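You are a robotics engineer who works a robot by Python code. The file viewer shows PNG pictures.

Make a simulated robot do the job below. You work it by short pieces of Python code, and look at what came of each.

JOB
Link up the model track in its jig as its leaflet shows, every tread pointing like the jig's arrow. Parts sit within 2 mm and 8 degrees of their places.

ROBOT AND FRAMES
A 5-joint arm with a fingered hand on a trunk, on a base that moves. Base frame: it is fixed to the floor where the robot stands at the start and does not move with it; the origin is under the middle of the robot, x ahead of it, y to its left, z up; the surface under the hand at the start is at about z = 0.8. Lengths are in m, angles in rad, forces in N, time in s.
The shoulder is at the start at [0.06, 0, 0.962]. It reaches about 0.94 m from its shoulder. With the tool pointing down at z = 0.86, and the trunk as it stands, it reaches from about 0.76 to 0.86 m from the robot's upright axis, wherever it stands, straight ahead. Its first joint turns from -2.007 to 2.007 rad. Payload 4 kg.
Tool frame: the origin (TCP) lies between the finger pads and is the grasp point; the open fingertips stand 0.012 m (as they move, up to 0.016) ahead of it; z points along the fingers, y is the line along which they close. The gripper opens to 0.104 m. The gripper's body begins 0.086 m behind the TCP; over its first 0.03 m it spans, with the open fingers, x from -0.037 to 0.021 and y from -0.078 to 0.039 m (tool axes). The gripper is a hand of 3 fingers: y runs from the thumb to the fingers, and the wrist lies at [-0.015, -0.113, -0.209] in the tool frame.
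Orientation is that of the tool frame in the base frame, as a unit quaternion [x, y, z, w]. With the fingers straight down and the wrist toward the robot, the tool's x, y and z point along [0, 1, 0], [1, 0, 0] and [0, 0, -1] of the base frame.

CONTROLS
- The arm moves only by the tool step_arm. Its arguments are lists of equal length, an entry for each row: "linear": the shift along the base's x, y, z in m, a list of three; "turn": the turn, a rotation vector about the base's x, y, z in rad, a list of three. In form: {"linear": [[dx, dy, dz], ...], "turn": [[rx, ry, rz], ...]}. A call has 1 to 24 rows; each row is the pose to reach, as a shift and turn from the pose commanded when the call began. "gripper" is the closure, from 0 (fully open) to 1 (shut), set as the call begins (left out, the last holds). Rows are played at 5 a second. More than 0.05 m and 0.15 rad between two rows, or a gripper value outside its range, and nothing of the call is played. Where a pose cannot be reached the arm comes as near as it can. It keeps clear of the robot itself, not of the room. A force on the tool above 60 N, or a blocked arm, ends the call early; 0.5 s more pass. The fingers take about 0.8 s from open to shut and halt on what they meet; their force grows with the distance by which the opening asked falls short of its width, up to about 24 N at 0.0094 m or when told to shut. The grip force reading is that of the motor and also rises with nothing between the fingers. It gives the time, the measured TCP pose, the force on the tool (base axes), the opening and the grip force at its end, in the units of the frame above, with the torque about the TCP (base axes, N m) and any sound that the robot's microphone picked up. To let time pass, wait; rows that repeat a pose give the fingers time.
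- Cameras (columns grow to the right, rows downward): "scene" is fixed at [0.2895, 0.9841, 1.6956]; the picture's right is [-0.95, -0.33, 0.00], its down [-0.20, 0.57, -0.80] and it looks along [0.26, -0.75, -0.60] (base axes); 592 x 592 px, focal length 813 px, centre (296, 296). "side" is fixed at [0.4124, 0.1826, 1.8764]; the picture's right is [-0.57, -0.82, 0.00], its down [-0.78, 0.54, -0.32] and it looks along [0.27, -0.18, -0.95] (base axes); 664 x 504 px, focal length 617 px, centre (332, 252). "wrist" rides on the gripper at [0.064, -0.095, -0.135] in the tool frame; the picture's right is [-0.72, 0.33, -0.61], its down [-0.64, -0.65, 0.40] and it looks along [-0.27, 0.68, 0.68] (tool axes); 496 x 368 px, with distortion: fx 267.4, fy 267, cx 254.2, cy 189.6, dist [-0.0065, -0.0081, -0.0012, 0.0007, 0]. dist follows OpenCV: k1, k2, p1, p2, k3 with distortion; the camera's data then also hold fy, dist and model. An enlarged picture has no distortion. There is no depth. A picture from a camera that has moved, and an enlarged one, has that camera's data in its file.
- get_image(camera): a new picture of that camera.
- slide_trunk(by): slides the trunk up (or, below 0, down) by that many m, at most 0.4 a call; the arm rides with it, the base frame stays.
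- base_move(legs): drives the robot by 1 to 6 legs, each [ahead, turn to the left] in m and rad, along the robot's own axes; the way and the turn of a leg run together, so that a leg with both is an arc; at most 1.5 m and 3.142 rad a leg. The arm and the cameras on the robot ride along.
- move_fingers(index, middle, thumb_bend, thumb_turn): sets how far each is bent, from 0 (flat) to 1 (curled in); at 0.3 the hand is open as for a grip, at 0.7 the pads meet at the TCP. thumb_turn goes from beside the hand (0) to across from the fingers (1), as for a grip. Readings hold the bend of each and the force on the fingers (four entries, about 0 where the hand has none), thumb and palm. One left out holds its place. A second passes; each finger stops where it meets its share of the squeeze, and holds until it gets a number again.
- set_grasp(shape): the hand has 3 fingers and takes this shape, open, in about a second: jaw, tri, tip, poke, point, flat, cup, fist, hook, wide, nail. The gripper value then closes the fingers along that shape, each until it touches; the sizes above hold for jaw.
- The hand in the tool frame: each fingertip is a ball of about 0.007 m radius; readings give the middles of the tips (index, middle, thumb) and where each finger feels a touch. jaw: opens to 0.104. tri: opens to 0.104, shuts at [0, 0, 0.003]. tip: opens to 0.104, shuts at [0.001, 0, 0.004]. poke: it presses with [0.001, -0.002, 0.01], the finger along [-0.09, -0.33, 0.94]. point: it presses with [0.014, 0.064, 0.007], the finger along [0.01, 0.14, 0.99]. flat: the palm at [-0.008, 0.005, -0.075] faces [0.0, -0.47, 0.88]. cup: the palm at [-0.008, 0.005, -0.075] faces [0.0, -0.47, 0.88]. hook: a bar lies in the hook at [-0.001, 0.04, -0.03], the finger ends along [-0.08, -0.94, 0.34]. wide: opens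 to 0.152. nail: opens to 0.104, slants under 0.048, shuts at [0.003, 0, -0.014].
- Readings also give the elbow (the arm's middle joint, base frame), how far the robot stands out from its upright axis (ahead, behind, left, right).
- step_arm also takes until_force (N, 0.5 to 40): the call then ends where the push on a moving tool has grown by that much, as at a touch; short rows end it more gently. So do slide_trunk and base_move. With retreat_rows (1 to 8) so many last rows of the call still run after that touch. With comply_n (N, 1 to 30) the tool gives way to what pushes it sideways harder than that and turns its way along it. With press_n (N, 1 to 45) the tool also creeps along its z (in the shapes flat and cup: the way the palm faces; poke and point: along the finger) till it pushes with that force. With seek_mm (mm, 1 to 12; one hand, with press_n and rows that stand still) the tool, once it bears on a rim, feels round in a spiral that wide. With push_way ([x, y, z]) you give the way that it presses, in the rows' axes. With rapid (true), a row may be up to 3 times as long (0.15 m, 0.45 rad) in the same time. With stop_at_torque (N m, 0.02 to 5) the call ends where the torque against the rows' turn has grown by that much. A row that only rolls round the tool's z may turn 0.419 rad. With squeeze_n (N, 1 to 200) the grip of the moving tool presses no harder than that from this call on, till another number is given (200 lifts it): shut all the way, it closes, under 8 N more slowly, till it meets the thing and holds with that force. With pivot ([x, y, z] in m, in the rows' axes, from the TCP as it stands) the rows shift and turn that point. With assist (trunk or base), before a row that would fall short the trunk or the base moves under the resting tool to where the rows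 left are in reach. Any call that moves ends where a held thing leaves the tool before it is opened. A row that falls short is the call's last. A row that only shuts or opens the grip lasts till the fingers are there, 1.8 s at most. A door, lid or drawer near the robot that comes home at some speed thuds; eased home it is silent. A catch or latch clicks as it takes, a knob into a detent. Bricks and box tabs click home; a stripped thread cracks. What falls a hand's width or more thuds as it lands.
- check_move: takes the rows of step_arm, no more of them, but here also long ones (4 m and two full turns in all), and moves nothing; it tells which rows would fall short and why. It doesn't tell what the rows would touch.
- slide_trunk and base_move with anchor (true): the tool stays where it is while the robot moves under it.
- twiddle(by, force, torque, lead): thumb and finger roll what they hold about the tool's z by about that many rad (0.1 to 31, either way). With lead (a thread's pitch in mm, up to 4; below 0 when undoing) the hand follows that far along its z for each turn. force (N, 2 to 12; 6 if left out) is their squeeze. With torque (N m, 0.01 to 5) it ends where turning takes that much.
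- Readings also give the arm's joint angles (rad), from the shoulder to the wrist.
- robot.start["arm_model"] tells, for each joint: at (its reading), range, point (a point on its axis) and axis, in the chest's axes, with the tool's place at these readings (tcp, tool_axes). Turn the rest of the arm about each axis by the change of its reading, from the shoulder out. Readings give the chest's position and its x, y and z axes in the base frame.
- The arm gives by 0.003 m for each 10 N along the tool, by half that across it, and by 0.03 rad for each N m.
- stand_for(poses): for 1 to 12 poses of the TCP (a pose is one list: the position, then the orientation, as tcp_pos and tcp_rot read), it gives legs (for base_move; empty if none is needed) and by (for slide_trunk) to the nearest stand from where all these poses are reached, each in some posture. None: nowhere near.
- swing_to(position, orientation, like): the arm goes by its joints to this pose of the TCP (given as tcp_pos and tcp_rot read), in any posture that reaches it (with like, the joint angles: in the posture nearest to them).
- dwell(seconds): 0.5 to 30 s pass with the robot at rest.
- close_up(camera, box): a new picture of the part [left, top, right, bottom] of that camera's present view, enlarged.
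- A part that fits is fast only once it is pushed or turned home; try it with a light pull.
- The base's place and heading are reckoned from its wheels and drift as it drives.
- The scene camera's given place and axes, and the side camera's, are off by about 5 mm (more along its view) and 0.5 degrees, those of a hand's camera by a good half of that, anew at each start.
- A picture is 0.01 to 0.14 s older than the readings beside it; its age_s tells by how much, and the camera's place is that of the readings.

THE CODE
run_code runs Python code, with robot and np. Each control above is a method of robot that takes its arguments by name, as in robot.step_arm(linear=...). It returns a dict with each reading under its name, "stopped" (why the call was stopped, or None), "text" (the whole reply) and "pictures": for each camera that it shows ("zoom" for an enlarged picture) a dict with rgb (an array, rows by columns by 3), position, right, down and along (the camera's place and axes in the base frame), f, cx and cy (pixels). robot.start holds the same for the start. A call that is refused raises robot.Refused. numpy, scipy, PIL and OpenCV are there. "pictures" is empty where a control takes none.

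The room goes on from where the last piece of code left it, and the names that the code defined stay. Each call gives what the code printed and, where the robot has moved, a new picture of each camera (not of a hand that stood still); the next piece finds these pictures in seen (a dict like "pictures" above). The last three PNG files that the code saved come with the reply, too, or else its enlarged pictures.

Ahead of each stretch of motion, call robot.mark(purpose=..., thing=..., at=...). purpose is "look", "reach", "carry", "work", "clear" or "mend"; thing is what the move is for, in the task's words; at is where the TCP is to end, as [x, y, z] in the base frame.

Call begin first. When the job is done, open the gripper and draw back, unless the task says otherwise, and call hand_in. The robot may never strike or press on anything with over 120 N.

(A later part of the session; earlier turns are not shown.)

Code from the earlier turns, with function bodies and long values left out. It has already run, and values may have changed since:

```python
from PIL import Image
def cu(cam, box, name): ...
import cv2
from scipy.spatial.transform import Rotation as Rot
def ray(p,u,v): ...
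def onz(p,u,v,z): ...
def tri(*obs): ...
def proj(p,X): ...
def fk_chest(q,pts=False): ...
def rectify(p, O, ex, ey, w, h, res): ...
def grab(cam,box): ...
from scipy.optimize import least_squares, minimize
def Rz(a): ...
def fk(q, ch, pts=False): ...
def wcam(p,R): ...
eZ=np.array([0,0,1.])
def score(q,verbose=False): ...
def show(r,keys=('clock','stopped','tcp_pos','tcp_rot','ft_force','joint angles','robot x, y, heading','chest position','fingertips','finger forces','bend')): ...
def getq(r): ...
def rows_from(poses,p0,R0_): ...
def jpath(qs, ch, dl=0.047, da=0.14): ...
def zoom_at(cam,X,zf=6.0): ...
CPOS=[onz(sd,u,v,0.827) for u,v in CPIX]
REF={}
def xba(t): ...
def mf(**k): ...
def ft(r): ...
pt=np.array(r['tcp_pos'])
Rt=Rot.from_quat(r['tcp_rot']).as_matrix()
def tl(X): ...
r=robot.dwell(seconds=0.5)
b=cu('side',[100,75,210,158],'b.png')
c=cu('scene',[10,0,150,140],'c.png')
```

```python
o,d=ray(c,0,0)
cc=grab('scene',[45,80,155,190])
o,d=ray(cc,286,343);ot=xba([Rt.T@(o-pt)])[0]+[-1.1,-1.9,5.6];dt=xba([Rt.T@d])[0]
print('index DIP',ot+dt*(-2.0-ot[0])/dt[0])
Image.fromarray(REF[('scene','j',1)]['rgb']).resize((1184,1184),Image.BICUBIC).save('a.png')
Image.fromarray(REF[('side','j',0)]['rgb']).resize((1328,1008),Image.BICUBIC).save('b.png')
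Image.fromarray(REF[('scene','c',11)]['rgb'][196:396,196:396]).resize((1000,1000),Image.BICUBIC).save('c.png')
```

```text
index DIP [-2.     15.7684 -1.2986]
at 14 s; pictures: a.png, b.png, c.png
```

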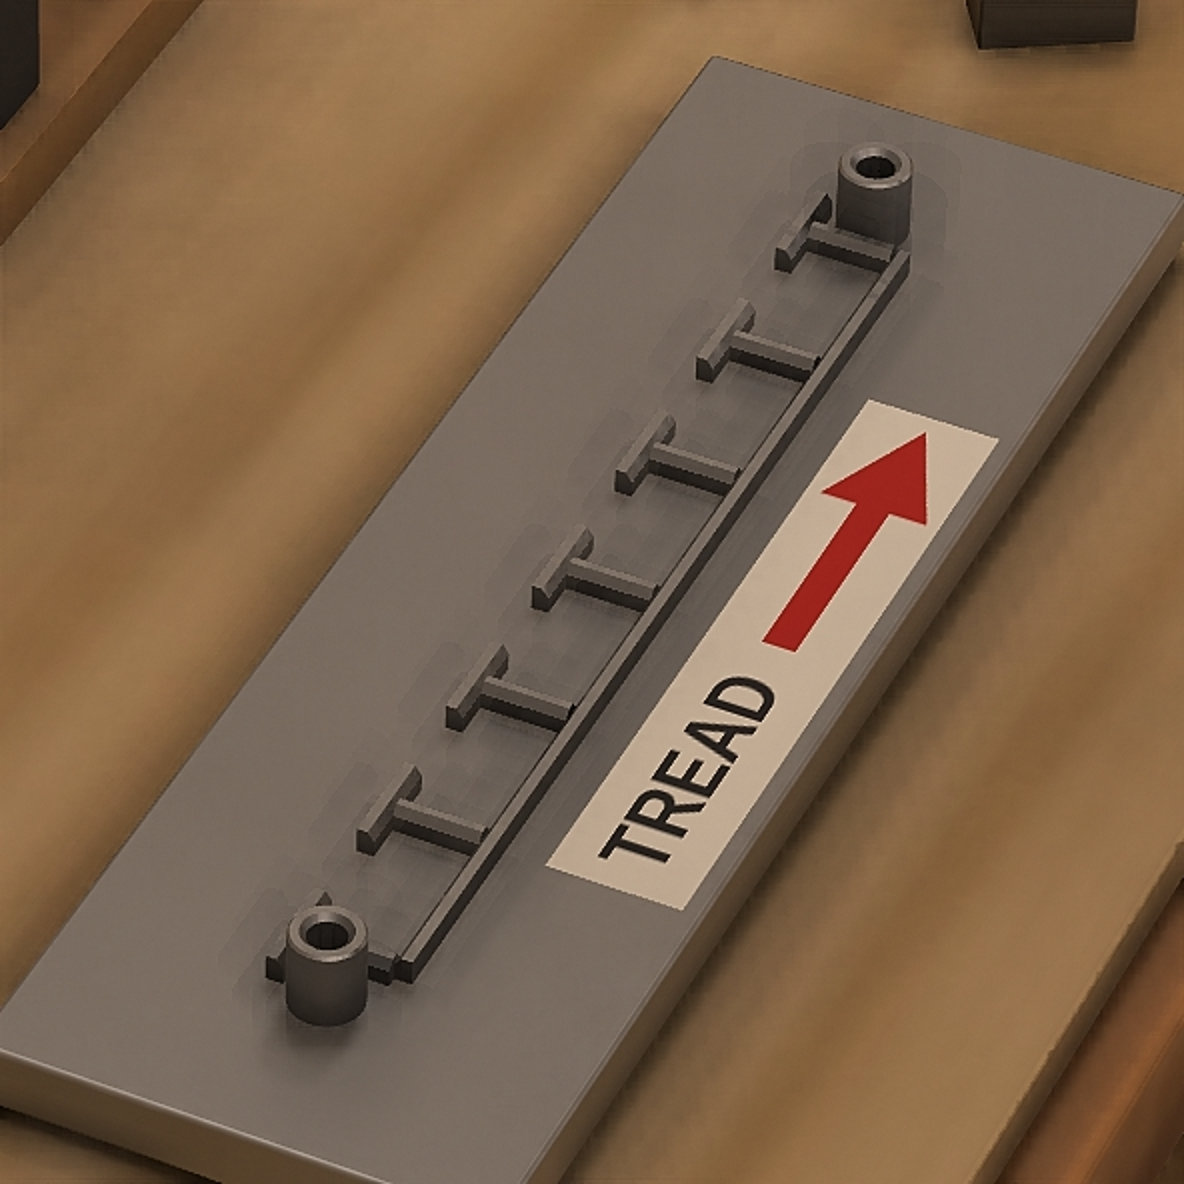

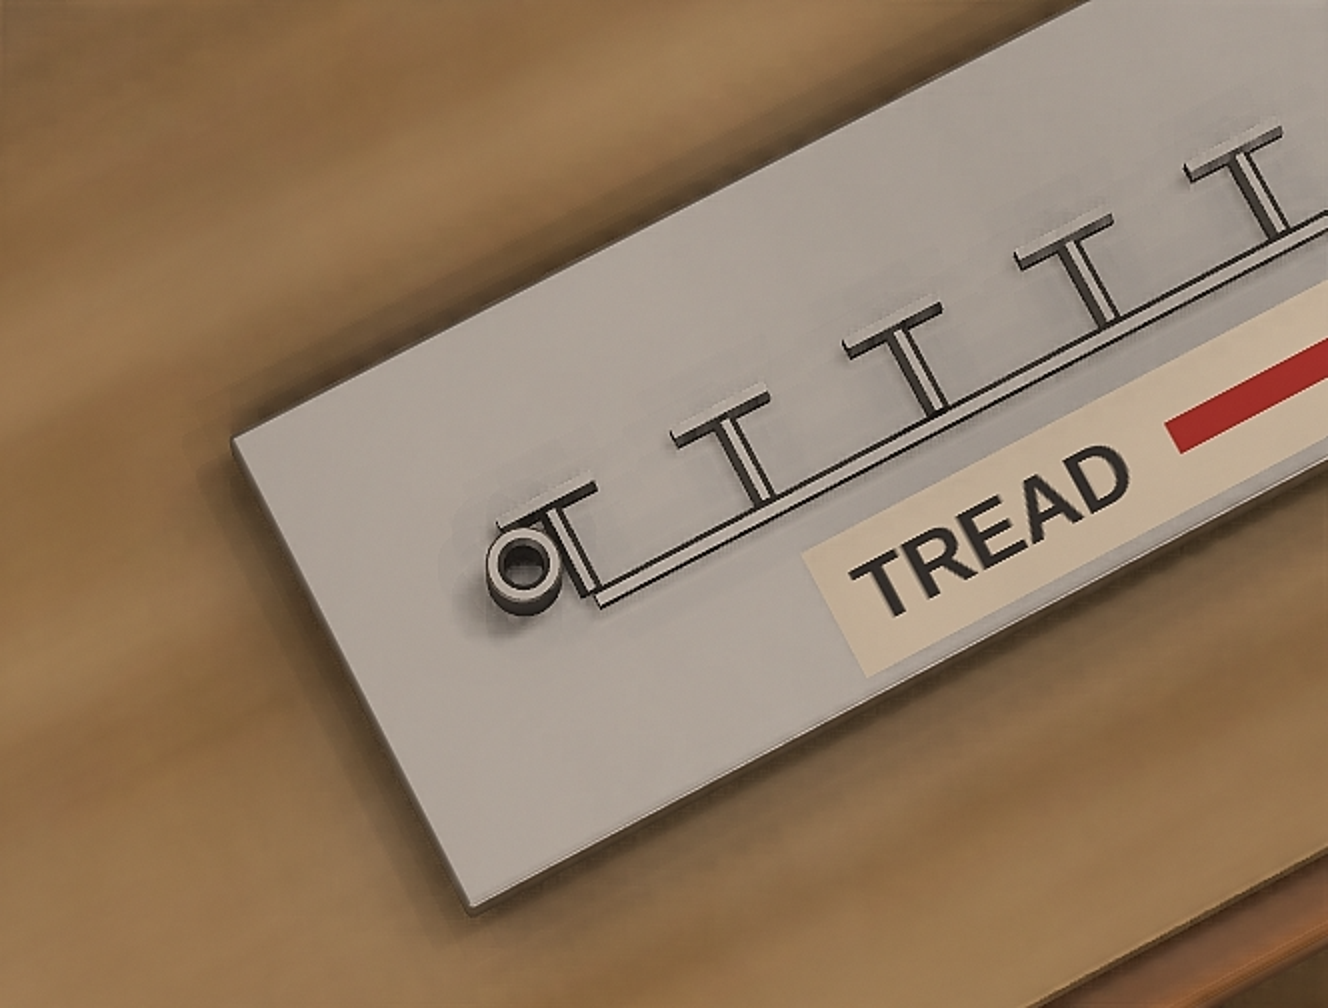

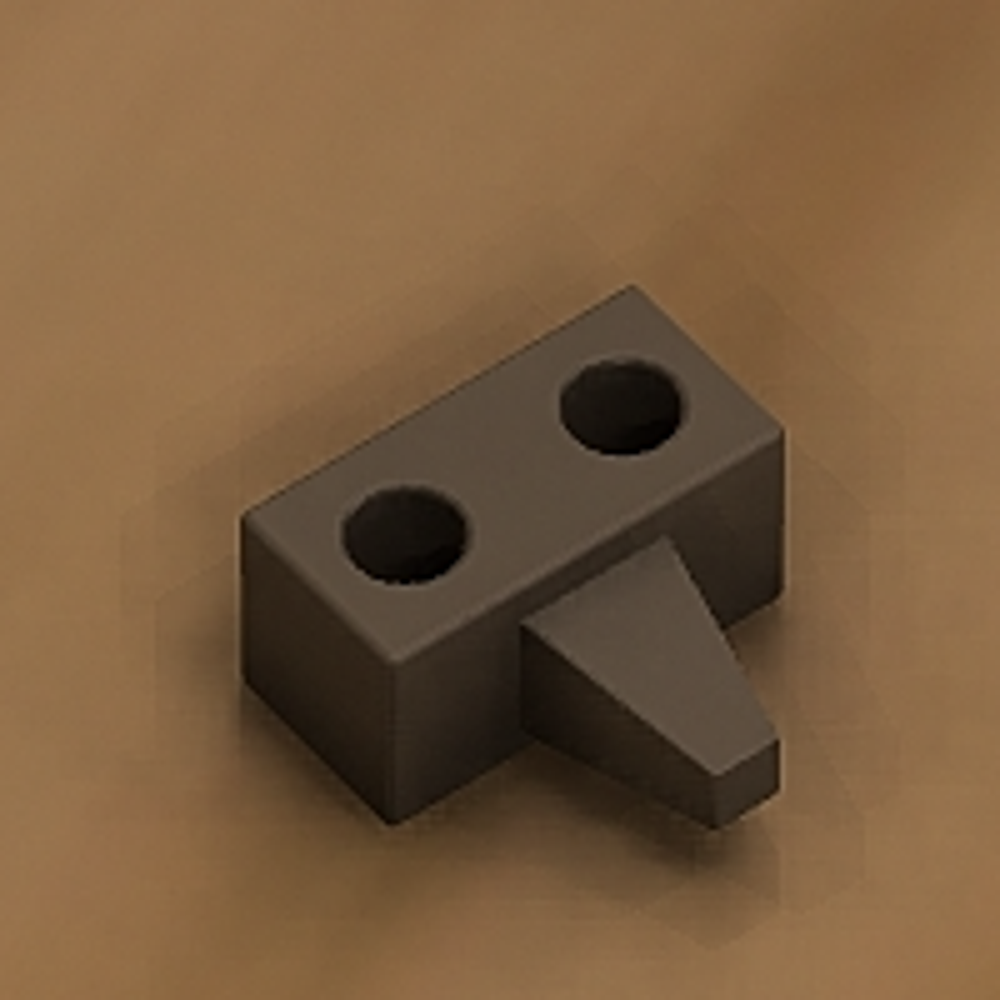

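```python
p=REF[('scene','c',11)]
def P5(u,v): return 196+(u+0.5)/5-0.5,196+(v+0.5)/5-0.5
def vert(p,top,uv):
    o,d=ray(p,*uv);t=np.dot(top[:2]-o[:2],d[:2])/np.dot(d[:2],d[:2]);return (o+d*t)[2]
zt=0.825
A,B,C,D=[onz(p,*P5(*k),zt) for k in [(243,516),(633,285),(785,428),(398,664)]]
print('len',np.linalg.norm(A-B),np.linalg.norm(C-D),'wid',np.linalg.norm(A-D),np.linalg.norm(C-B))
print('h',zt-vert(p,A,P5(243,680)),zt-vert(p,D,P5(393,826)),zt-vert(p,C,P5(783,598)))
h1,h2=onz(p,*P5(406,535),zt),onz(p,*P5(622,407),zt);print('holes',np.linalg.norm(h1-h2),np.linalg.norm(onz(p,*P5(343,535),zt)-onz(p,*P5(470,535),zt)))
cen=(A+B+C+D)/4;ex=(C+D-A-B);ex/=np.linalg.norm(ex);ey=np.cross(eZ,ex)
for nm,k,z in [('root',(522,621),zt-.002),('root',(667,537),zt-.002),('rootb',(522,728),zt-.010),('tip',(716,777),zt-.004),('tip',(780,739),zt-.004),('tipb',(716,830),zt-.008),('tipb',(780,792),zt-.008)]:
    X=onz(p,*P5(*k),z)-cen;print(nm,round(X@ex*1000,2),round(X@ey*1000,2))
Image.fromarray(REF[('scene','l',0)]['rgb'][96:496,96:496]).resize((1200,1200),Image.BICUBIC).save('a.png')
Image.fromarray(REF[('side','l',0)]['rgb'][102:402,182:482]).resize((1200,1200),Image.BICUBIC).save('b.png')
Image.fromarray(REF[('side','l',5)]['rgb']).resize((1328,1008),Image.BICUBIC).save('c.png')
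```

```text
len 0.023456292818766038 0.023391718601106587 wid 0.011696069261604007 0.011481382578366988
h 0.01143774412269205 0.011286517177327093 0.011866744133232299
holes 0.012954289620019457 0.005979639535268128
root 5.98 -4.4
root 6.2 4.2
rootb 5.62 -4.09
tip 17.73 -2.17
tip 17.8 1.64
tipb 17.54 -1.98
tipb 17.61 1.83
at 14 s; pictures: a.png, b.png, c.png
```

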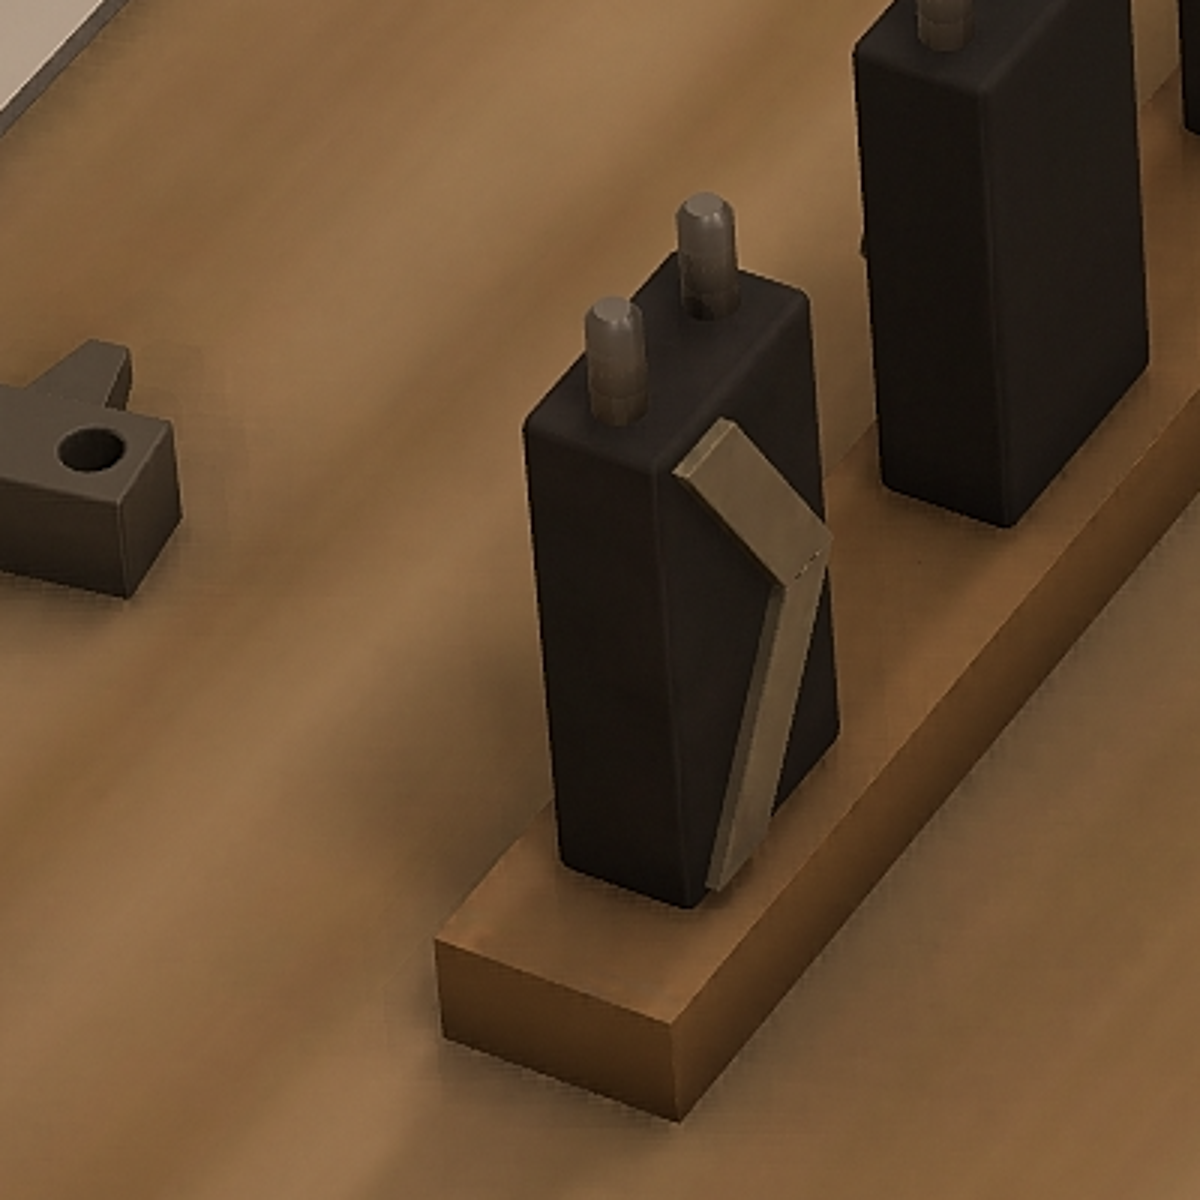

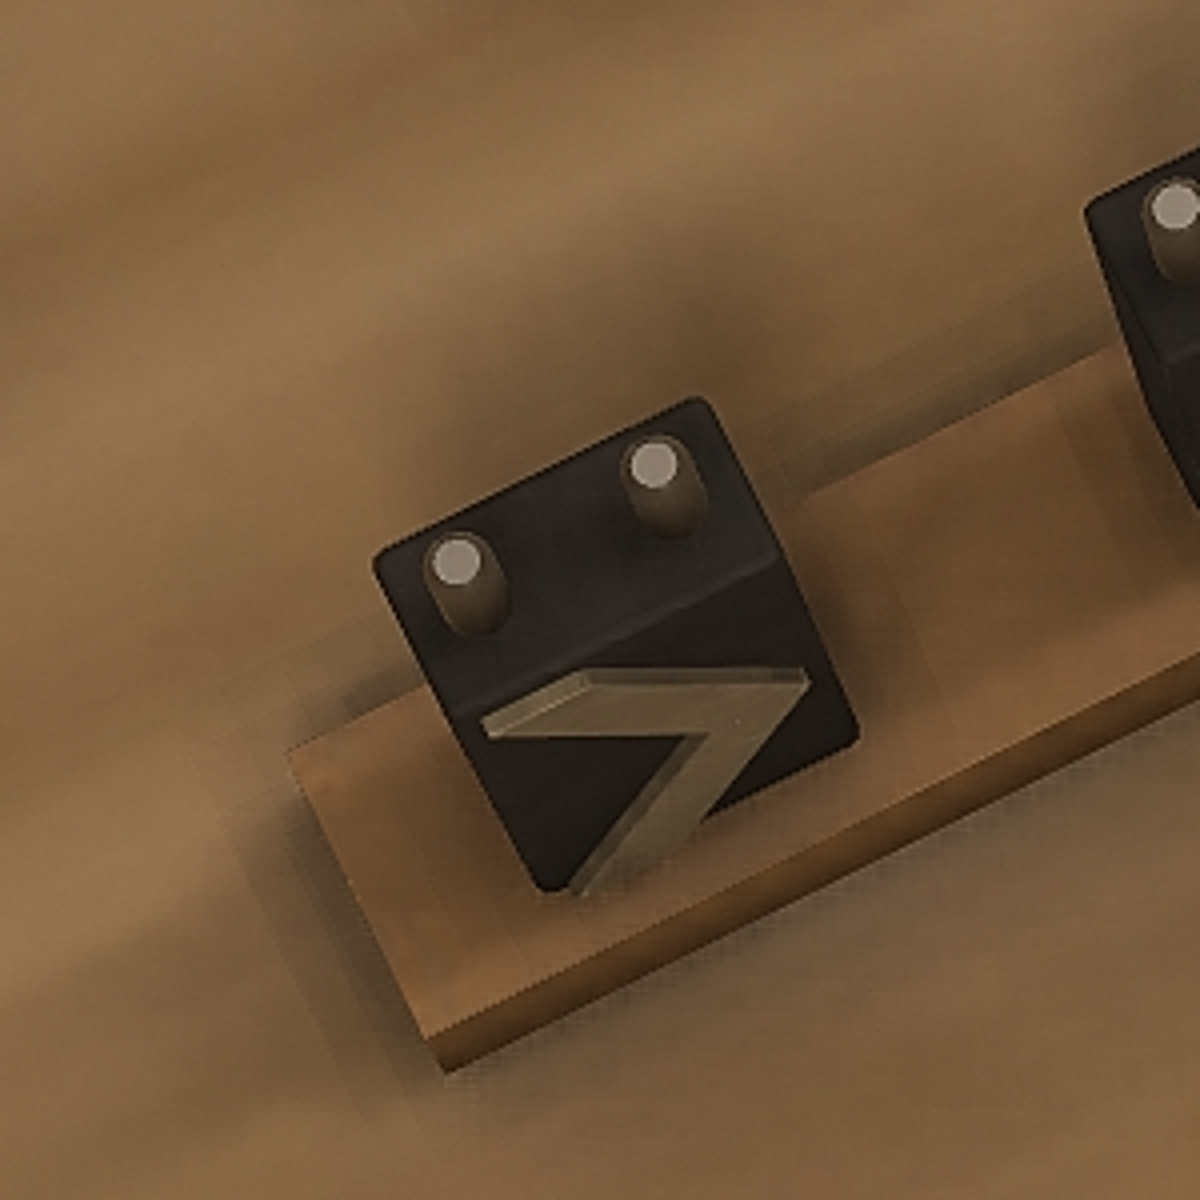

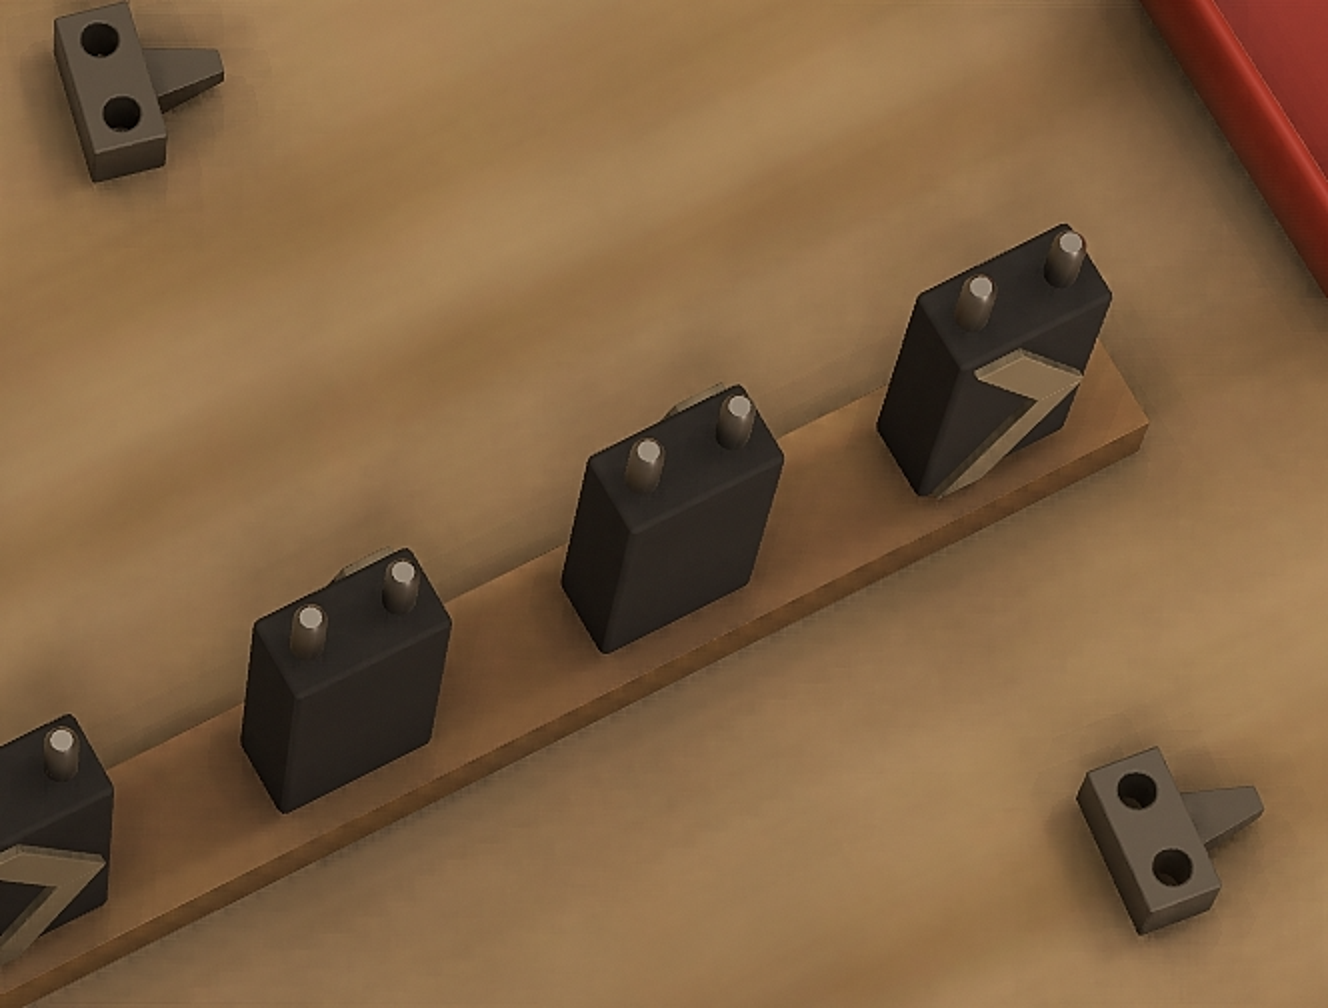

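```python
from scipy.spatial import ConvexHull
from scipy import ndimage as ndi
def hexa(v):
    # 8 corners: first four one end (ring), last four the other end
    v=np.array(v,float)/1000;c=v.mean(0)
    F=[(0,1,2,3),(4,5,6,7),(0,1,5,4),(1,2,6,5),(2,3,7,6),(3,0,4,7)]
    N=[]
    for f in F:
        n=np.cross(v[f[2]]-v[f[0]],v[f[3]]-v[f[1]]);n/=np.linalg.norm(n)
        if n@(v[f[0]]-c)<0:n=-n
        N.append((n,n@v[f[0]]))
    E={}
    for i,f in enumerate(F):
        for k in range(4):E.setdefault(tuple(sorted((f[k],f[(k+1)%4]))),[]).append(i)
    return dict(v=v,N=np.array([n for n,_ in N]),d=np.array([d for _,d in N]),E=E)
def box(x0,x1,y0,y1,z0,z1): return hexa([(x0,y0,z0),(x0,y1,z0),(x0,y1,z1),(x0,y0,z1),(x1,y0,z0),(x1,y1,z0),(x1,y1,z1),(x1,y0,z1)])
def samples(solids,circles,step=0.001,shrink=0.0):
    P=[];T=[];N1=[];N2=[]
    for s in solids:
        for (i,j),fs in s['E'].items():
            a,b=s['v'][i],s['v'][j];L=np.linalg.norm(b-a);n=max(2,int(L/step))
            for t in np.linspace(0.0009/L,1-0.0009/L,n):
                P.append(a+(b-a)*t);T.append((b-a)/L);N1.append(s['N'][fs[0]]);N2.append(s['N'][fs[1]])
    for (c,rad,nz,n) in circles:
        for t in np.linspace(0,2*np.pi,n,endpoint=False):
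            P.append((np.array(c)+rad*np.array([np.cos(t),np.sin(t),0]))/1000);T.append([-np.sin(t),np.cos(t),0]);N1.append([0,0,nz]);N2.append([0,0,nz])
    return dict(P=np.array(P),T=np.array(T,float),N1=np.array(N1,float),N2=np.array(N2,float),solids=solids)
# connector frame: origin body centre, x along horn, z up
CONN=samples([box(-5.9,5.9,-11.9,11.9,-5.9,5.9),hexa([(5.9,-4.25,-4),(5.9,4.25,-4),(5.9,4.25,4),(5.9,-4.25,4),(18,-2,-2),(18,2,-2),(18,2,2),(18,-2,2)])],[((0,6.5,6),3.0,1,24),((0,-6.5,6),3.0,1,24)])
def hits(s,P,o):
    D=o-P;num=s['d'][None,:]-0.00015-P@s['N'].T;den=D@s['N'].T
    with np.errstate(divide='ignore',invalid='ignore'):
        t=num/den
    tin=np.where(den<0,t,-np.inf).max(1);tout=np.where(den>0,t,np.inf).min(1)
    return (np.maximum(tin,0)<np.minimum(tout,1))
def seg_occl(Pw,o,caps):
    m=np.zeros(len(Pw),bool)
    D=o-Pw;L=np.linalg.norm(D,axis=1);D=D/L[:,None]
    for a,b,rad in caps:
        for s in np.linspace(0,1,max(2,int(np.linalg.norm(b-a)/0.003))):
            c=a+(b-a)*s;t=np.clip(((c-Pw)*D).sum(1),0,L);m|=np.linalg.norm(Pw+D*t[:,None]-c,axis=1)<rad
    return m
def visible(M,p,pos,R,caps=(),others=()):
    o=R.T@(p['position']-pos);D=o-M['P']
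    v=((M['N1']*D).sum(1)>0.03*np.linalg.norm(D,axis=1))|((M['N2']*D).sum(1)>0.03*np.linalg.norm(D,axis=1))
    for s in M['solids']: v&=~hits(s,M['P'],o)
    Pw=M['P']@R.T+pos
    for (M2,p2,R2) in others:
        for s in M2['solids']: v&=~hits(s,(Pw-p2)@R2,R2.T@(p['position']-p2))
    if len(caps): v&=~seg_occl(Pw,p['position'],caps)
    uv=proj(p,Pw);h,w=p['rgb'].shape[:2]
    return v&(uv[:,0]>3)&(uv[:,0]<w-4)&(uv[:,1]>3)&(uv[:,1]<h-4)
def prep(p):
    if '_g' not in p: p['_g']=ndi.gaussian_filter(np.log(p['rgb'].astype(np.float32)+25),(0.7,0.7,0))
    return p['_g']
def find_edges(p,uv,nrm,rad,thr=0.02):
    g=prep(p);s=np.arange(-rad-1,rad+1.01,0.5)
    X=(uv[:,None,:]+s[None,:,None]*nrm[:,None,:]).astype(np.float32);tg=np.c_[-nrm[:,1],nrm[:,0]].astype(np.float32)
    I=sum(cv2.remap(g,X[...,0]+k*tg[:,None,0],X[...,1]+k*tg[:,None,1],cv2.INTER_LINEAR,borderMode=cv2.BORDER_REPLICATE) for k in (-1,0,1))/3
    G=np.linalg.norm(I[:,2:]-I[:,:-2],axis=2);s2=s[1:-1]
    pk=np.zeros_like(G,bool);pk[:,1:-1]=(G[:,1:-1]>=G[:,2:])&(G[:,1:-1]>G[:,:-2])
    sc_=np.where(pk,np.minimum(G,0.25)**0.7*np.exp(-0.5*(s2/(0.7*rad))**2),0)
    k=np.clip(sc_.argmax(1),1,len(s2)-2);i=np.arange(len(uv))
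    a,b,c=G[i,k-1],G[i,k],G[i,k+1];off=0.5*(a-c)/np.minimum(a-2*b+c,-1e-9)
    return s2[k]+0.5*np.clip(off,-1,1),(sc_.max(1)>0)&(b>thr),np.minimum(b/0.12,1)
def fit(M,pics,pos,R,dof=(0,1,2,3,4,5),rads=(8,6,4,3,2,2),caps=(),others=(),prior=None):
    pos=np.array(pos,float);dof=list(dof);pos0=pos.copy();Ri=R.copy()
    for rad in rads:
        obs=[]
        for p in pics:
            v=visible(M,p,pos,R,caps,others)
            if v.sum()<3: continue
            Pm=M['P'][v];uv=proj(p,Pm@R.T+pos);t=proj(p,(Pm+M['T'][v]*1e-4)@R.T+pos)-uv
            t/=np.linalg.norm(t,axis=1)[:,None];n=np.c_[-t[:,1],t[:,0]]
            ppm=p['f']/np.linalg.norm(p['position']-pos)/1000/3.6;ppm=max(1,ppm)
            s,ok,wg=find_edges(p,uv,n,int(round(rad*ppm)))
            obs.append((p,Pm[ok],(uv+n*s[:,None])[ok],n[ok],np.sqrt(wg[ok])/ppm))
        def un(x):
            d=np.zeros(6);d[dof]=x;return pos+d[:3]*1e-3,Rot.from_rotvec(d[3:]*0.05).as_matrix()@R
        def res(x):
            P_,R_=un(x);out=[((proj(p,Pm@R_.T+P_)-q)*n).sum(1)*wg for p,Pm,q,n,wg in obs]
            if prior: out.append(np.r_[(P_-pos0)/prior[0],Rot.from_matrix(R_@Ri.T).as_rotvec()/prior[1]])
            return np.concatenate(out)
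        so=least_squares(res,np.zeros(len(dof)),loss='cauchy',f_scale=max(0.5,rad/4));pos,R=un(so.x)
    e=np.abs(so.fun);return pos,R,dict(n=len(e),inl=round(float((e<0.8).mean()),2),med=round(float(np.median(e)),2))
def overlay(p,items,X=None,half=0.03,size=500,caps=(),pts=()):
    X=items[0][1] if X is None else X
    u,v=proj(p,X)[0];hp=half*p['f']/((X-p['position'])@p['along']);k=size/(2*hp)
    A=np.array([[k,0,size/2-k*u],[0,k,size/2-k*v]]);im=cv2.warpAffine(p['rgb'],A,(size,size),flags=cv2.INTER_CUBIC)
    im=np.clip(255*(im/255.)**0.7,0,255).astype(np.uint8)
    cols=[(0,255,0),(0,255,255),(255,0,255),(255,255,0)]
    for i,(M,pos,R) in enumerate(items):
        vv=visible(M,p,pos,R,caps)
        for q in proj(p,M['P'][vv]@R.T+pos)@A[:,:2].T+A[:,2]: cv2.circle(im,(int(q[0]*8),int(q[1]*8)),8,cols[i%4],-1,cv2.LINE_AA,3)
    for Xp,rad in pts:
        q=proj(p,Xp)[0]@A[:,:2].T+A[:,2];cv2.circle(im,(int(q[0]*8),int(q[1]*8)),int(8*k*rad*p['f']/((Xp-p['position'])@p['along'])),(255,60,60),1,cv2.LINE_AA,3)
    return im
def yaw(R): return np.degrees(np.arctan2(R[1,0],R[0,0]))
Y0=[-103,-65,-1,160,-110,-88,-61,88,85,-161,56,147]
off=[(-0.001,0.001),(-0.001,-0.001),(-0.002,-0.002),(0.003,-0.006),(0.003,0.002),(0.0015,0.002),(0.0015,-0.003),(0,-0.005),(0.001,-0.005),(0.003,-0.002),(-0.002,-0.002),(0.0005,-0.002)]
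CF={};t1=[];t2=[]
for i in range(12):
    X=CPOS[i]+[off[i][0],off[i][1],-0.006]
    CF[('side',i)]=fit(CONN,[REF[('side','c',i)]],X,Rz(np.radians(Y0[i])),(0,1,5),(10,8,6,4,3,2,2))
    X,R,q=CF[('side',i)]
    best=None
    for dx in (-0.004,0,0.004):
        for dy in (-0.008,-0.004,0,0.004,0.008):
            f_=fit(CONN,[REF[('scene','c',i)]],X+[dx,dy,0],R,(0,1,5),(10,6,3,2))
            if best is None or f_[2]['inl']*f_[2]['n']>best[2]['inl']*best[2]['n']:best=f_
    CF[('scene',i)]=best
    print(i,X,round(yaw(R),1),q,(best[0]-X)*1000,round(yaw(best[1]),1),best[2])
    t1.append(overlay(REF[('side','c',i)],[(CONN,X,R)],half=0.022,size=300));t2.append(overlay(REF[('scene','c',i)],[(CONN,best[0],best[1])],half=0.022,size=300))
Image.fromarray(np.vstack([np.hstack(t1[k*4:k*4+4]) for k in range(3)])).save('a.png')
Image.fromarray(np.vstack([np.hstack(t2[k*4:k*4+4]) for k in range(3)])).save('b.png')
```

```text
0 [ 0.6044 -0.1721  0.821 ] -103.9 {'n': 225, 'inl': 0.97, 'med': 0.2} [-3.8791  1.2686  0.    ] -104.3 {'n': 211, 'inl': 0.85, 'med': 0.29}
1 [ 0.5437 -0.1712  0.821 ] -65.4 {'n': 189, 'inl': 0.86, 'med': 0.3} [-3.57    1.6427  0.    ] -65.6 {'n': 201, 'inl': 0.9, 'med': 0.36}
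2 [ 0.4926 -0.2017  0.821 ] -1.1 {'n': 220, 'inl': 0.89, 'med': 0.25} [-3.3902  2.0687  0.    ] -1.5 {'n': 225, 'inl': 0.87, 'med': 0.24}
3 [ 0.5764 -0.3043  0.821 ] 159.9 {'n': 240, 'inl': 0.9, 'med': 0.23} [-4.512   1.8932  0.    ] 159.6 {'n': 237, 'inl': 0.92, 'med': 0.32}
4 [ 0.7949 -0.1144  0.821 ] -109.8 {'n': 226, 'inl': 0.93, 'med': 0.22} [-4.7771 -0.2334  0.    ] -110.2 {'n': 215, 'inl': 0.85, 'med': 0.33}
5 [0.7903 0.1159 0.821 ] -88.3 {'n': 235, 'inl': 0.94, 'med': 0.25} [-3.4156 -1.0109  0.    ] -88.7 {'n': 215, 'inl': 0.8, 'med': 0.26}
6 [ 0.8701 -0.1804  0.821 ] -60.9 {'n': 223, 'inl': 0.94, 'med': 0.25} [-5.5245 -0.3949  0.    ] -61.3 {'n': 180, 'inl': 0.89, 'med': 0.29}
7 [ 0.9218 -0.1634  0.821 ] 88.0 {'n': 240, 'inl': 0.97, 'med': 0.22} [-5.8249 -0.8308  0.    ] 87.6 {'n': 241, 'inl': 0.87, 'med': 0.28}
8 [ 0.9035 -0.3493  0.821 ] 85.0 {'n': 241, 'inl': 0.98, 'med': 0.27} [-6.6829 -0.1039  0.    ] 84.7 {'n': 241, 'inl': 0.93, 'med': 0.27}
9 [ 0.8873 -0.3999  0.821 ] -160.3 {'n': 238, 'inl': 0.85, 'med': 0.23} [-6.8254  0.1674  0.    ] -160.8 {'n': 234, 'inl': 0.9, 'med': 0.31}
10 [ 0.7805 -0.3793  0.821 ] 55.3 {'n': 238, 'inl': 0.96, 'med': 0.19} [-6.1108  0.7624  0.    ] 54.7 {'n': 236, 'inl': 0.89, 'med': 0.28}
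11 [0.543 0.246 0.821] 147.2 {'n': 240, 'inl': 0.9, 'med': 0.23} [-1.2083  0.1901  0.    ] 147.1 {'n': 241, 'inl': 0.88, 'med': 0.37}
at 14 s; pictures: a.png, b.png
```

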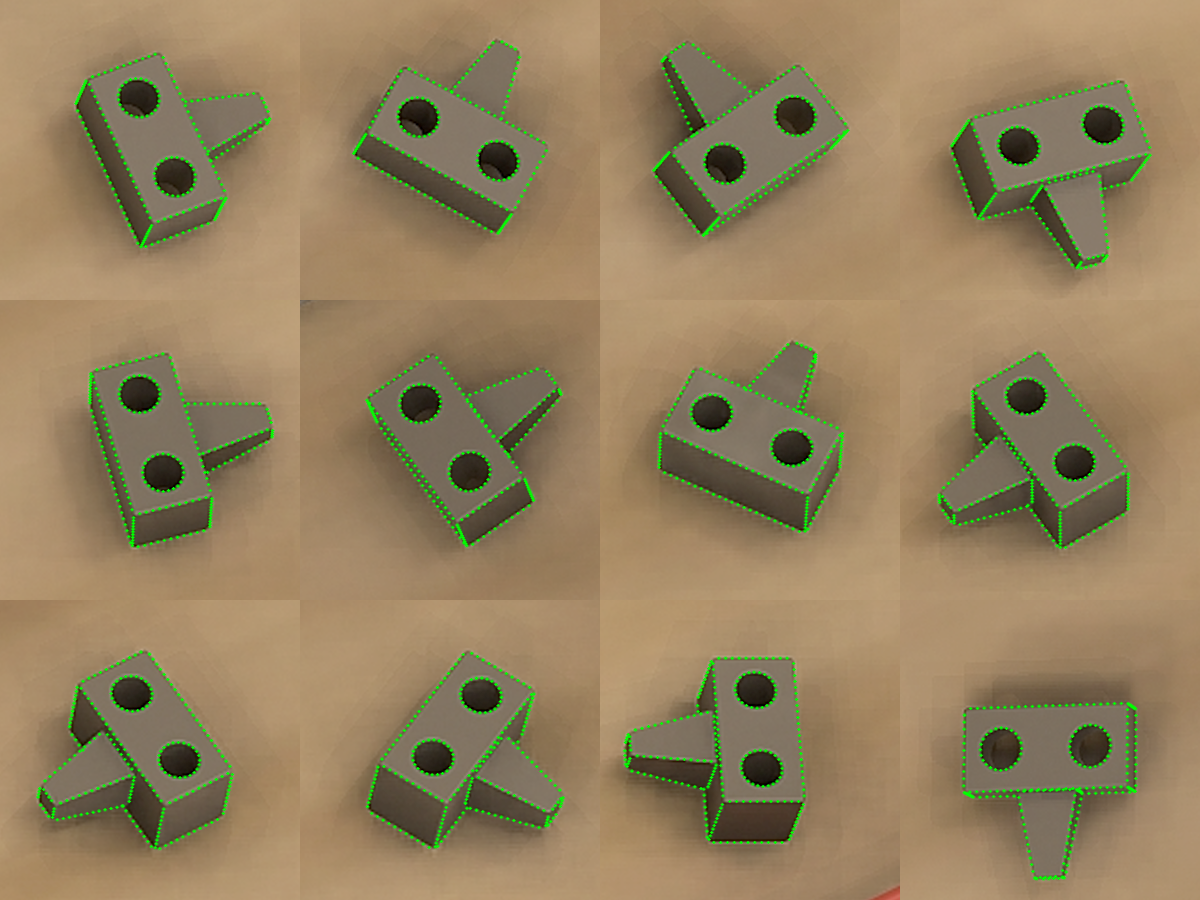

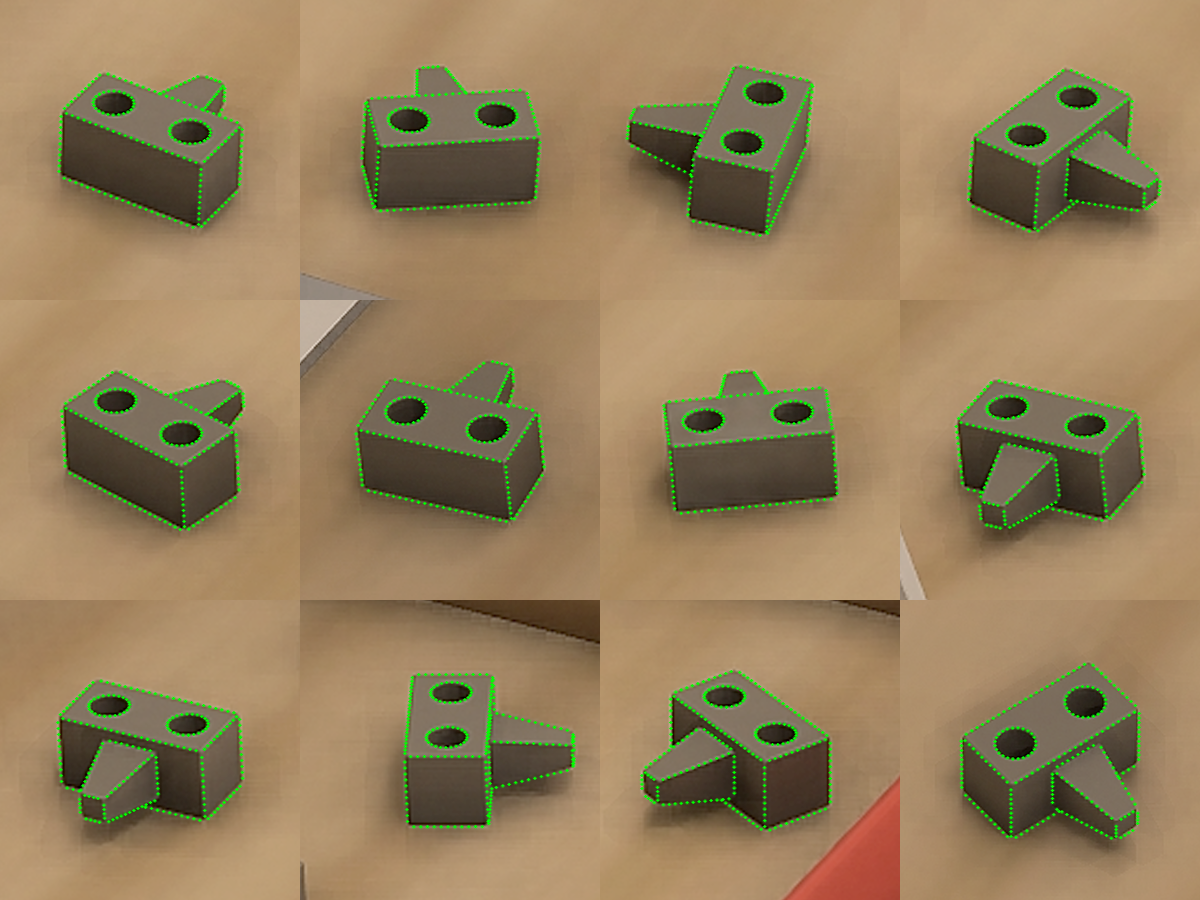

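```python
CORR={'side':(np.eye(3),np.zeros(3)),'scene':(np.eye(3),np.zeros(3))}
def cal(p,cam,C=None):
    Rc,dt=(C or CORR)[cam];q=dict(p)
    if '_raw' not in q:q['_raw']={k:np.array(p[k]) for k in ('position','right','down','along')}
    Mx=Rot.from_matrix(np.c_[q['_raw']['right'],q['_raw']['down'],q['_raw']['along']]).as_matrix();Mx=Rc@Mx
    q['position']=q['_raw']['position']+dt;q['right'],q['down'],q['along']=Mx[:,0],Mx[:,1],Mx[:,2];return q
OBS=[]  # (cam, pic, point id, uv)
for i in range(12):
    for cam in ('side','scene'):
        p=REF[(cam,'c',i)];OBS.append((cam,p,i,proj(p,CF[(cam,i)][0])[0]))
def mk(x): return {'side':(Rot.from_rotvec(x[0:3]).as_matrix(),x[3:6]),'scene':(Rot.from_rotvec(x[6:9]).as_matrix(),x[9:12])}
def ba(x):
    C=mk(x);z=x[12];XY=x[13:].reshape(-1,2);out=[]
    for cam,p,i,uv in OBS: out+=list((proj(cal(p,cam,C),[*XY[i],z])[0]-uv)/0.15)
    out+=list(x[[0,1,2,6,7,8]]/0.006)+list(x[[3,4,5,9,10,11]]/0.005)
    return np.array(out)
x0=np.r_[np.zeros(12),0.821,np.array([CF[('side',i)][0][:2] for i in range(12)]).ravel()]
so=least_squares(ba,x0,x_scale=0.001);x=so.x;print(x[:13],np.std(so.fun[:48])*0.15)
CORR=mk(x);ZC=x[12]
for k in REF: REF[k]=cal(REF[k],k[0])
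CP=[]
for i in range(12):
    f_=fit(CONN,[REF[('side','c',i)],REF[('scene','c',i)]],[*x[13+2*i:15+2*i],ZC],CF[('side',i)][1],rads=(4,3,2,2));CP.append(f_);print(i,f_[0],Rot.from_matrix(f_[1]).as_euler('ZYX',degrees=True).round(1),f_[2])
ps_,pd_=REF[('scene','l',0)],REF[('side','l',0)]
def s3(u,v): return 96+(u+.5)/3-.5,96+(v+.5)/3-.5
def s4(u,v): return 182+(u+.5)/4-.5,102+(v+.5)/4-.5
pa,e1=tri((ps_,*s3(614,307)),(pd_,*s4(457,561)));pb,e2=tri((ps_,*s3(705,205)),(pd_,*s4(654,465)));print(pa,pb,e1,e2,np.linalg.norm(pa-pb))
cen=(pa+pb)/2;ly=(pa-pb);ly[2]=0;ly/=np.linalg.norm(ly);lx=np.cross(ly,eZ);RL=np.c_[lx,ly,eZ];print('yaw',yaw(RL))
for nm,k1,k2 in [('top BL',(522,425),(370,560)),('top FL',(657,473),(448,716)),('top FR',(810,290),(780,556)),('top BR',(677,250),(704,392)),('bot FL',(692,912),(544,897)),('bot FR',(842,738),(863,738)),('rack FL',(672,1025),(427,1040)),('rack FLb',(680,1121),(447,1075)),('rack BL',(435,938),(286,752)),('chev top out L',(688,478),(487,738)),('chev top out R',(735,424),(590,685)),('chev tip',(830,540),(808,686)),('chev notch',(785,588),(710,736)),('chev bot L',(720,890),(580,897))]:
    X,e=tri((ps_,*s3(*k1)),(pd_,*s4(*k2)));print(nm,((X-cen)@RL*1000).round(1),round(e[0]*1000,2))
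```

```text
[ 0.0024  0.0017 -0.0037  0.0013 -0.0006 -0.0039  0.0025  0.0009  0.0023 -0.0013  0.0006  0.0039  0.8201] 0.03901065174113138
0 [ 0.6018 -0.1695  0.8201] [-104.1    0.     0.2] {'n': 436, 'inl': 0.92, 'med': 0.25}
1 [ 0.5413 -0.1684  0.8202] [-65.5  -0.4   0.3] {'n': 392, 'inl': 0.9, 'med': 0.29}
2 [ 0.4903 -0.1986  0.8201] [-1.3 -0.3 -0. ] {'n': 455, 'inl': 0.88, 'med': 0.24}
3 [ 0.5734 -0.3009  0.8201] [159.9   0.3  -0.1] {'n': 478, 'inl': 0.91, 'med': 0.29}
4 [ 0.7916 -0.1127  0.8202] [-110.     0.3    0.2] {'n': 441, 'inl': 0.92, 'med': 0.24}
5 [0.7882 0.1167 0.8202] [-88.6   0.3   0.3] {'n': 450, 'inl': 0.89, 'med': 0.23}
6 [ 0.8663 -0.1786  0.8201] [-61.1  -0.4   0. ] {'n': 403, 'inl': 0.92, 'med': 0.24}
7 [ 0.9177 -0.1618  0.8201] [87.8 -0.  -0.1] {'n': 481, 'inl': 0.94, 'med': 0.23}
8 [ 0.8986 -0.3466  0.8202] [84.8  0.2 -0.1] {'n': 482, 'inl': 0.96, 'med': 0.29}
9 [ 0.8822 -0.3968  0.8202] [-160.6    0.1    0. ] {'n': 472, 'inl': 0.86, 'med': 0.24}
10 [ 0.7761 -0.3761  0.8202] [55.  -0.1  0.1] {'n': 475, 'inl': 0.93, 'med': 0.24}
11 [0.5423 0.2473 0.8202] [147.  -0.   0.] {'n': 481, 'inl': 0.91, 'med': 0.28}
[0.7122 0.1484 0.8893] [0.7103 0.1336 0.8891] [9.938962383659662e-05, 9.938962383663165e-05] [6.932732635632343e-05, 6.932732635630322e-05] 0.014922106995669569
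yaw -7.3695347071009945
top BL [  6.5  12.9 -11.5] 0.0
top FL [ -6.3  12.7 -11.8] 0.29
top FR [ -6.7 -12.5 -11. ] 0.07
top BR [  6.8 -12.9 -12. ] 0.04
bot FL [ -6.7  12.8 -62.4] 0.07
bot FR [ -6.5 -12.8 -63.3] 0.12
rack FL [-12.   24.9 -63.2] 0.06
rack FLb [-12.   24.9 -74.6] 0.01
rack BL [ 12.   24.9 -63.1] 0.13
chev top out L [ -8.5  11.  -12.9] 0.11
chev top out R [ -8.3   3.1 -13.2] 0.13
chev tip [ -8.3 -10.6 -37.5] 0.03
chev notch [ -8.5  -2.8 -36.7] 0.11
chev bot L [ -8.2  10.5 -61.1] 0.04
at 14 s; pictures: none, as the robot has not moved
```

```python
def cylsil(M,cyls):
    M['cyls']=cyls;return M
def chev(sg): # half of the chevron on the -x face, pointing to -y
    return hexa([(-6.5,10.8,sg*24),(-6.5,3,sg*24),(-6.5,-10.8,0),(-6.5,-3,0),(-8.4,10.8,sg*24),(-8.4,3,sg*24),(-8.4,-10.8,0),(-8.4,-3,0)])
def pinbox(y,z0,z1):
    return box(-2,2,y-2,y+2,z0,z1)
LINK=samples([box(-6.35,6.35,-12.85,12.85,-25.85,25.85),chev(1),chev(-1)],[((0,7.5,37),1.55,1,16),((0,-7.5,37),1.55,1,16)],step=0.0015)
keep=~((np.abs(LINK['P'][:,2])<1e-6)|((np.abs(LINK['P'][:,0]+0.0065)<1e-6)))
for k in ('P','T','N1','N2'):LINK[k]=LINK[k][keep]
FLIP=[0,1,0,0,1,1,0];LP=[];t1=[];t2=[]
for i in range(7):
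    X=cen-ly*0.055*i-[0,0,0.037];R=RL@Rz(np.pi*FLIP[i]);pics=[REF[('side','l',i)],REF[('scene','l',i)]]
    oth=[(LINK,X+ly*0.055,RL)] if i else []
    f_=fit(LINK,pics,X,R,(0,1,2,5),(10,8,6,4,3),others=oth);f_=fit(LINK,pics,f_[0],f_[1],rads=(3,2,2),others=oth);LP.append(f_)
    print(i,f_[0],Rot.from_matrix(f_[1]).as_euler('ZYX',degrees=True).round(1),f_[2])
    t1.append(overlay(pics[0],[(LINK,f_[0],f_[1])],half=0.03,size=300));t2.append(overlay(pics[1],[(LINK,f_[0],f_[1])],half=0.04,size=300))
Image.fromarray(np.vstack([np.hstack(t1[:4]),np.hstack(t2[:4]),np.hstack(t1[3:]),np.hstack(t2[3:])])).save('a.png')
pj,pk=REF[('scene','j',1)],REF[('side','j',0)]
def s2(u,v): return (u+.5)/2-.5,(v+.5)/2-.5
SL,e=tri((pj,*s2(327,933)),(pk,*s2(522,565)));SR=onz(pj,*s2(875,165),SL[2]);print(SL,e,SR,np.linalg.norm(SL-SR))
jy=(SL-SR)/np.linalg.norm(SL-SR);jx=np.cross(jy,eZ);RJ=np.c_[jx,jy,eZ];JC=(SL+SR)/2;print('jig yaw',yaw(RJ))
for nm,k1,k2 in [('label BL',(547,865),(802,554)),('label FL',(683,910),(866,679)),('front wall bottom L',(412,983),(603,609)),('front wall top L',(412,963),(601,605)),('T1 back top L',(357,830),(669,431)),('T1 bottom L inner',(375,855),(677,448))]:
    X,e=tri((pj,*s2(*k1)),(pk,*s2(*k2)));print(nm,((X-JC)@RJ*1000).round(1),round(e[0]*1000,2))
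```

```text
0 [0.7113 0.141  0.8523] [-8.1  0.1 -0.1] {'n': 532, 'inl': 0.89, 'med': 0.3}
1 [0.7042 0.0866 0.8522] [172.   -0.2  -0.2] {'n': 437, 'inl': 0.86, 'med': 0.27}
2 [0.6971 0.0321 0.8523] [-8.1  0.2  0. ] {'n': 575, 'inl': 0.89, 'med': 0.26}
3 [ 0.69   -0.0224  0.8524] [-8.1  0.1 -0. ] {'n': 576, 'inl': 0.9, 'med': 0.25}
4 [ 0.683  -0.0769  0.8522] [172.1  -0.2  -0.1] {'n': 440, 'inl': 0.88, 'med': 0.28}
5 [ 0.6759 -0.1314  0.8522] [172.1  -0.2  -0.1] {'n': 441, 'inl': 0.86, 'med': 0.26}
6 [ 0.6688 -0.1859  0.8524] [-7.9  0.2 -0.1] {'n': 572, 'inl': 0.91, 'med': 0.22}
[0.573  0.0852 0.8381] [4.337638596788258e-05, 4.337638596782058e-05] [ 0.5495 -0.0961  0.8381] 0.18281463827904468
jig yaw -7.383781722049524
label BL [-15.1  54.5 -11.7] 0.03
label FL [-35.1  54.8 -11.4] 0.06
front wall bottom L [ -8.8  83.2 -12. ] 0.08
front wall top L [-8.8 83.5 -8.2] 0.03
T1 back top L [ 8.7 63.5 -7.9] 0.05
T1 bottom L inner [  6.4  63.1 -11.6] 0.2
at 14 s; pictures: a.png
```

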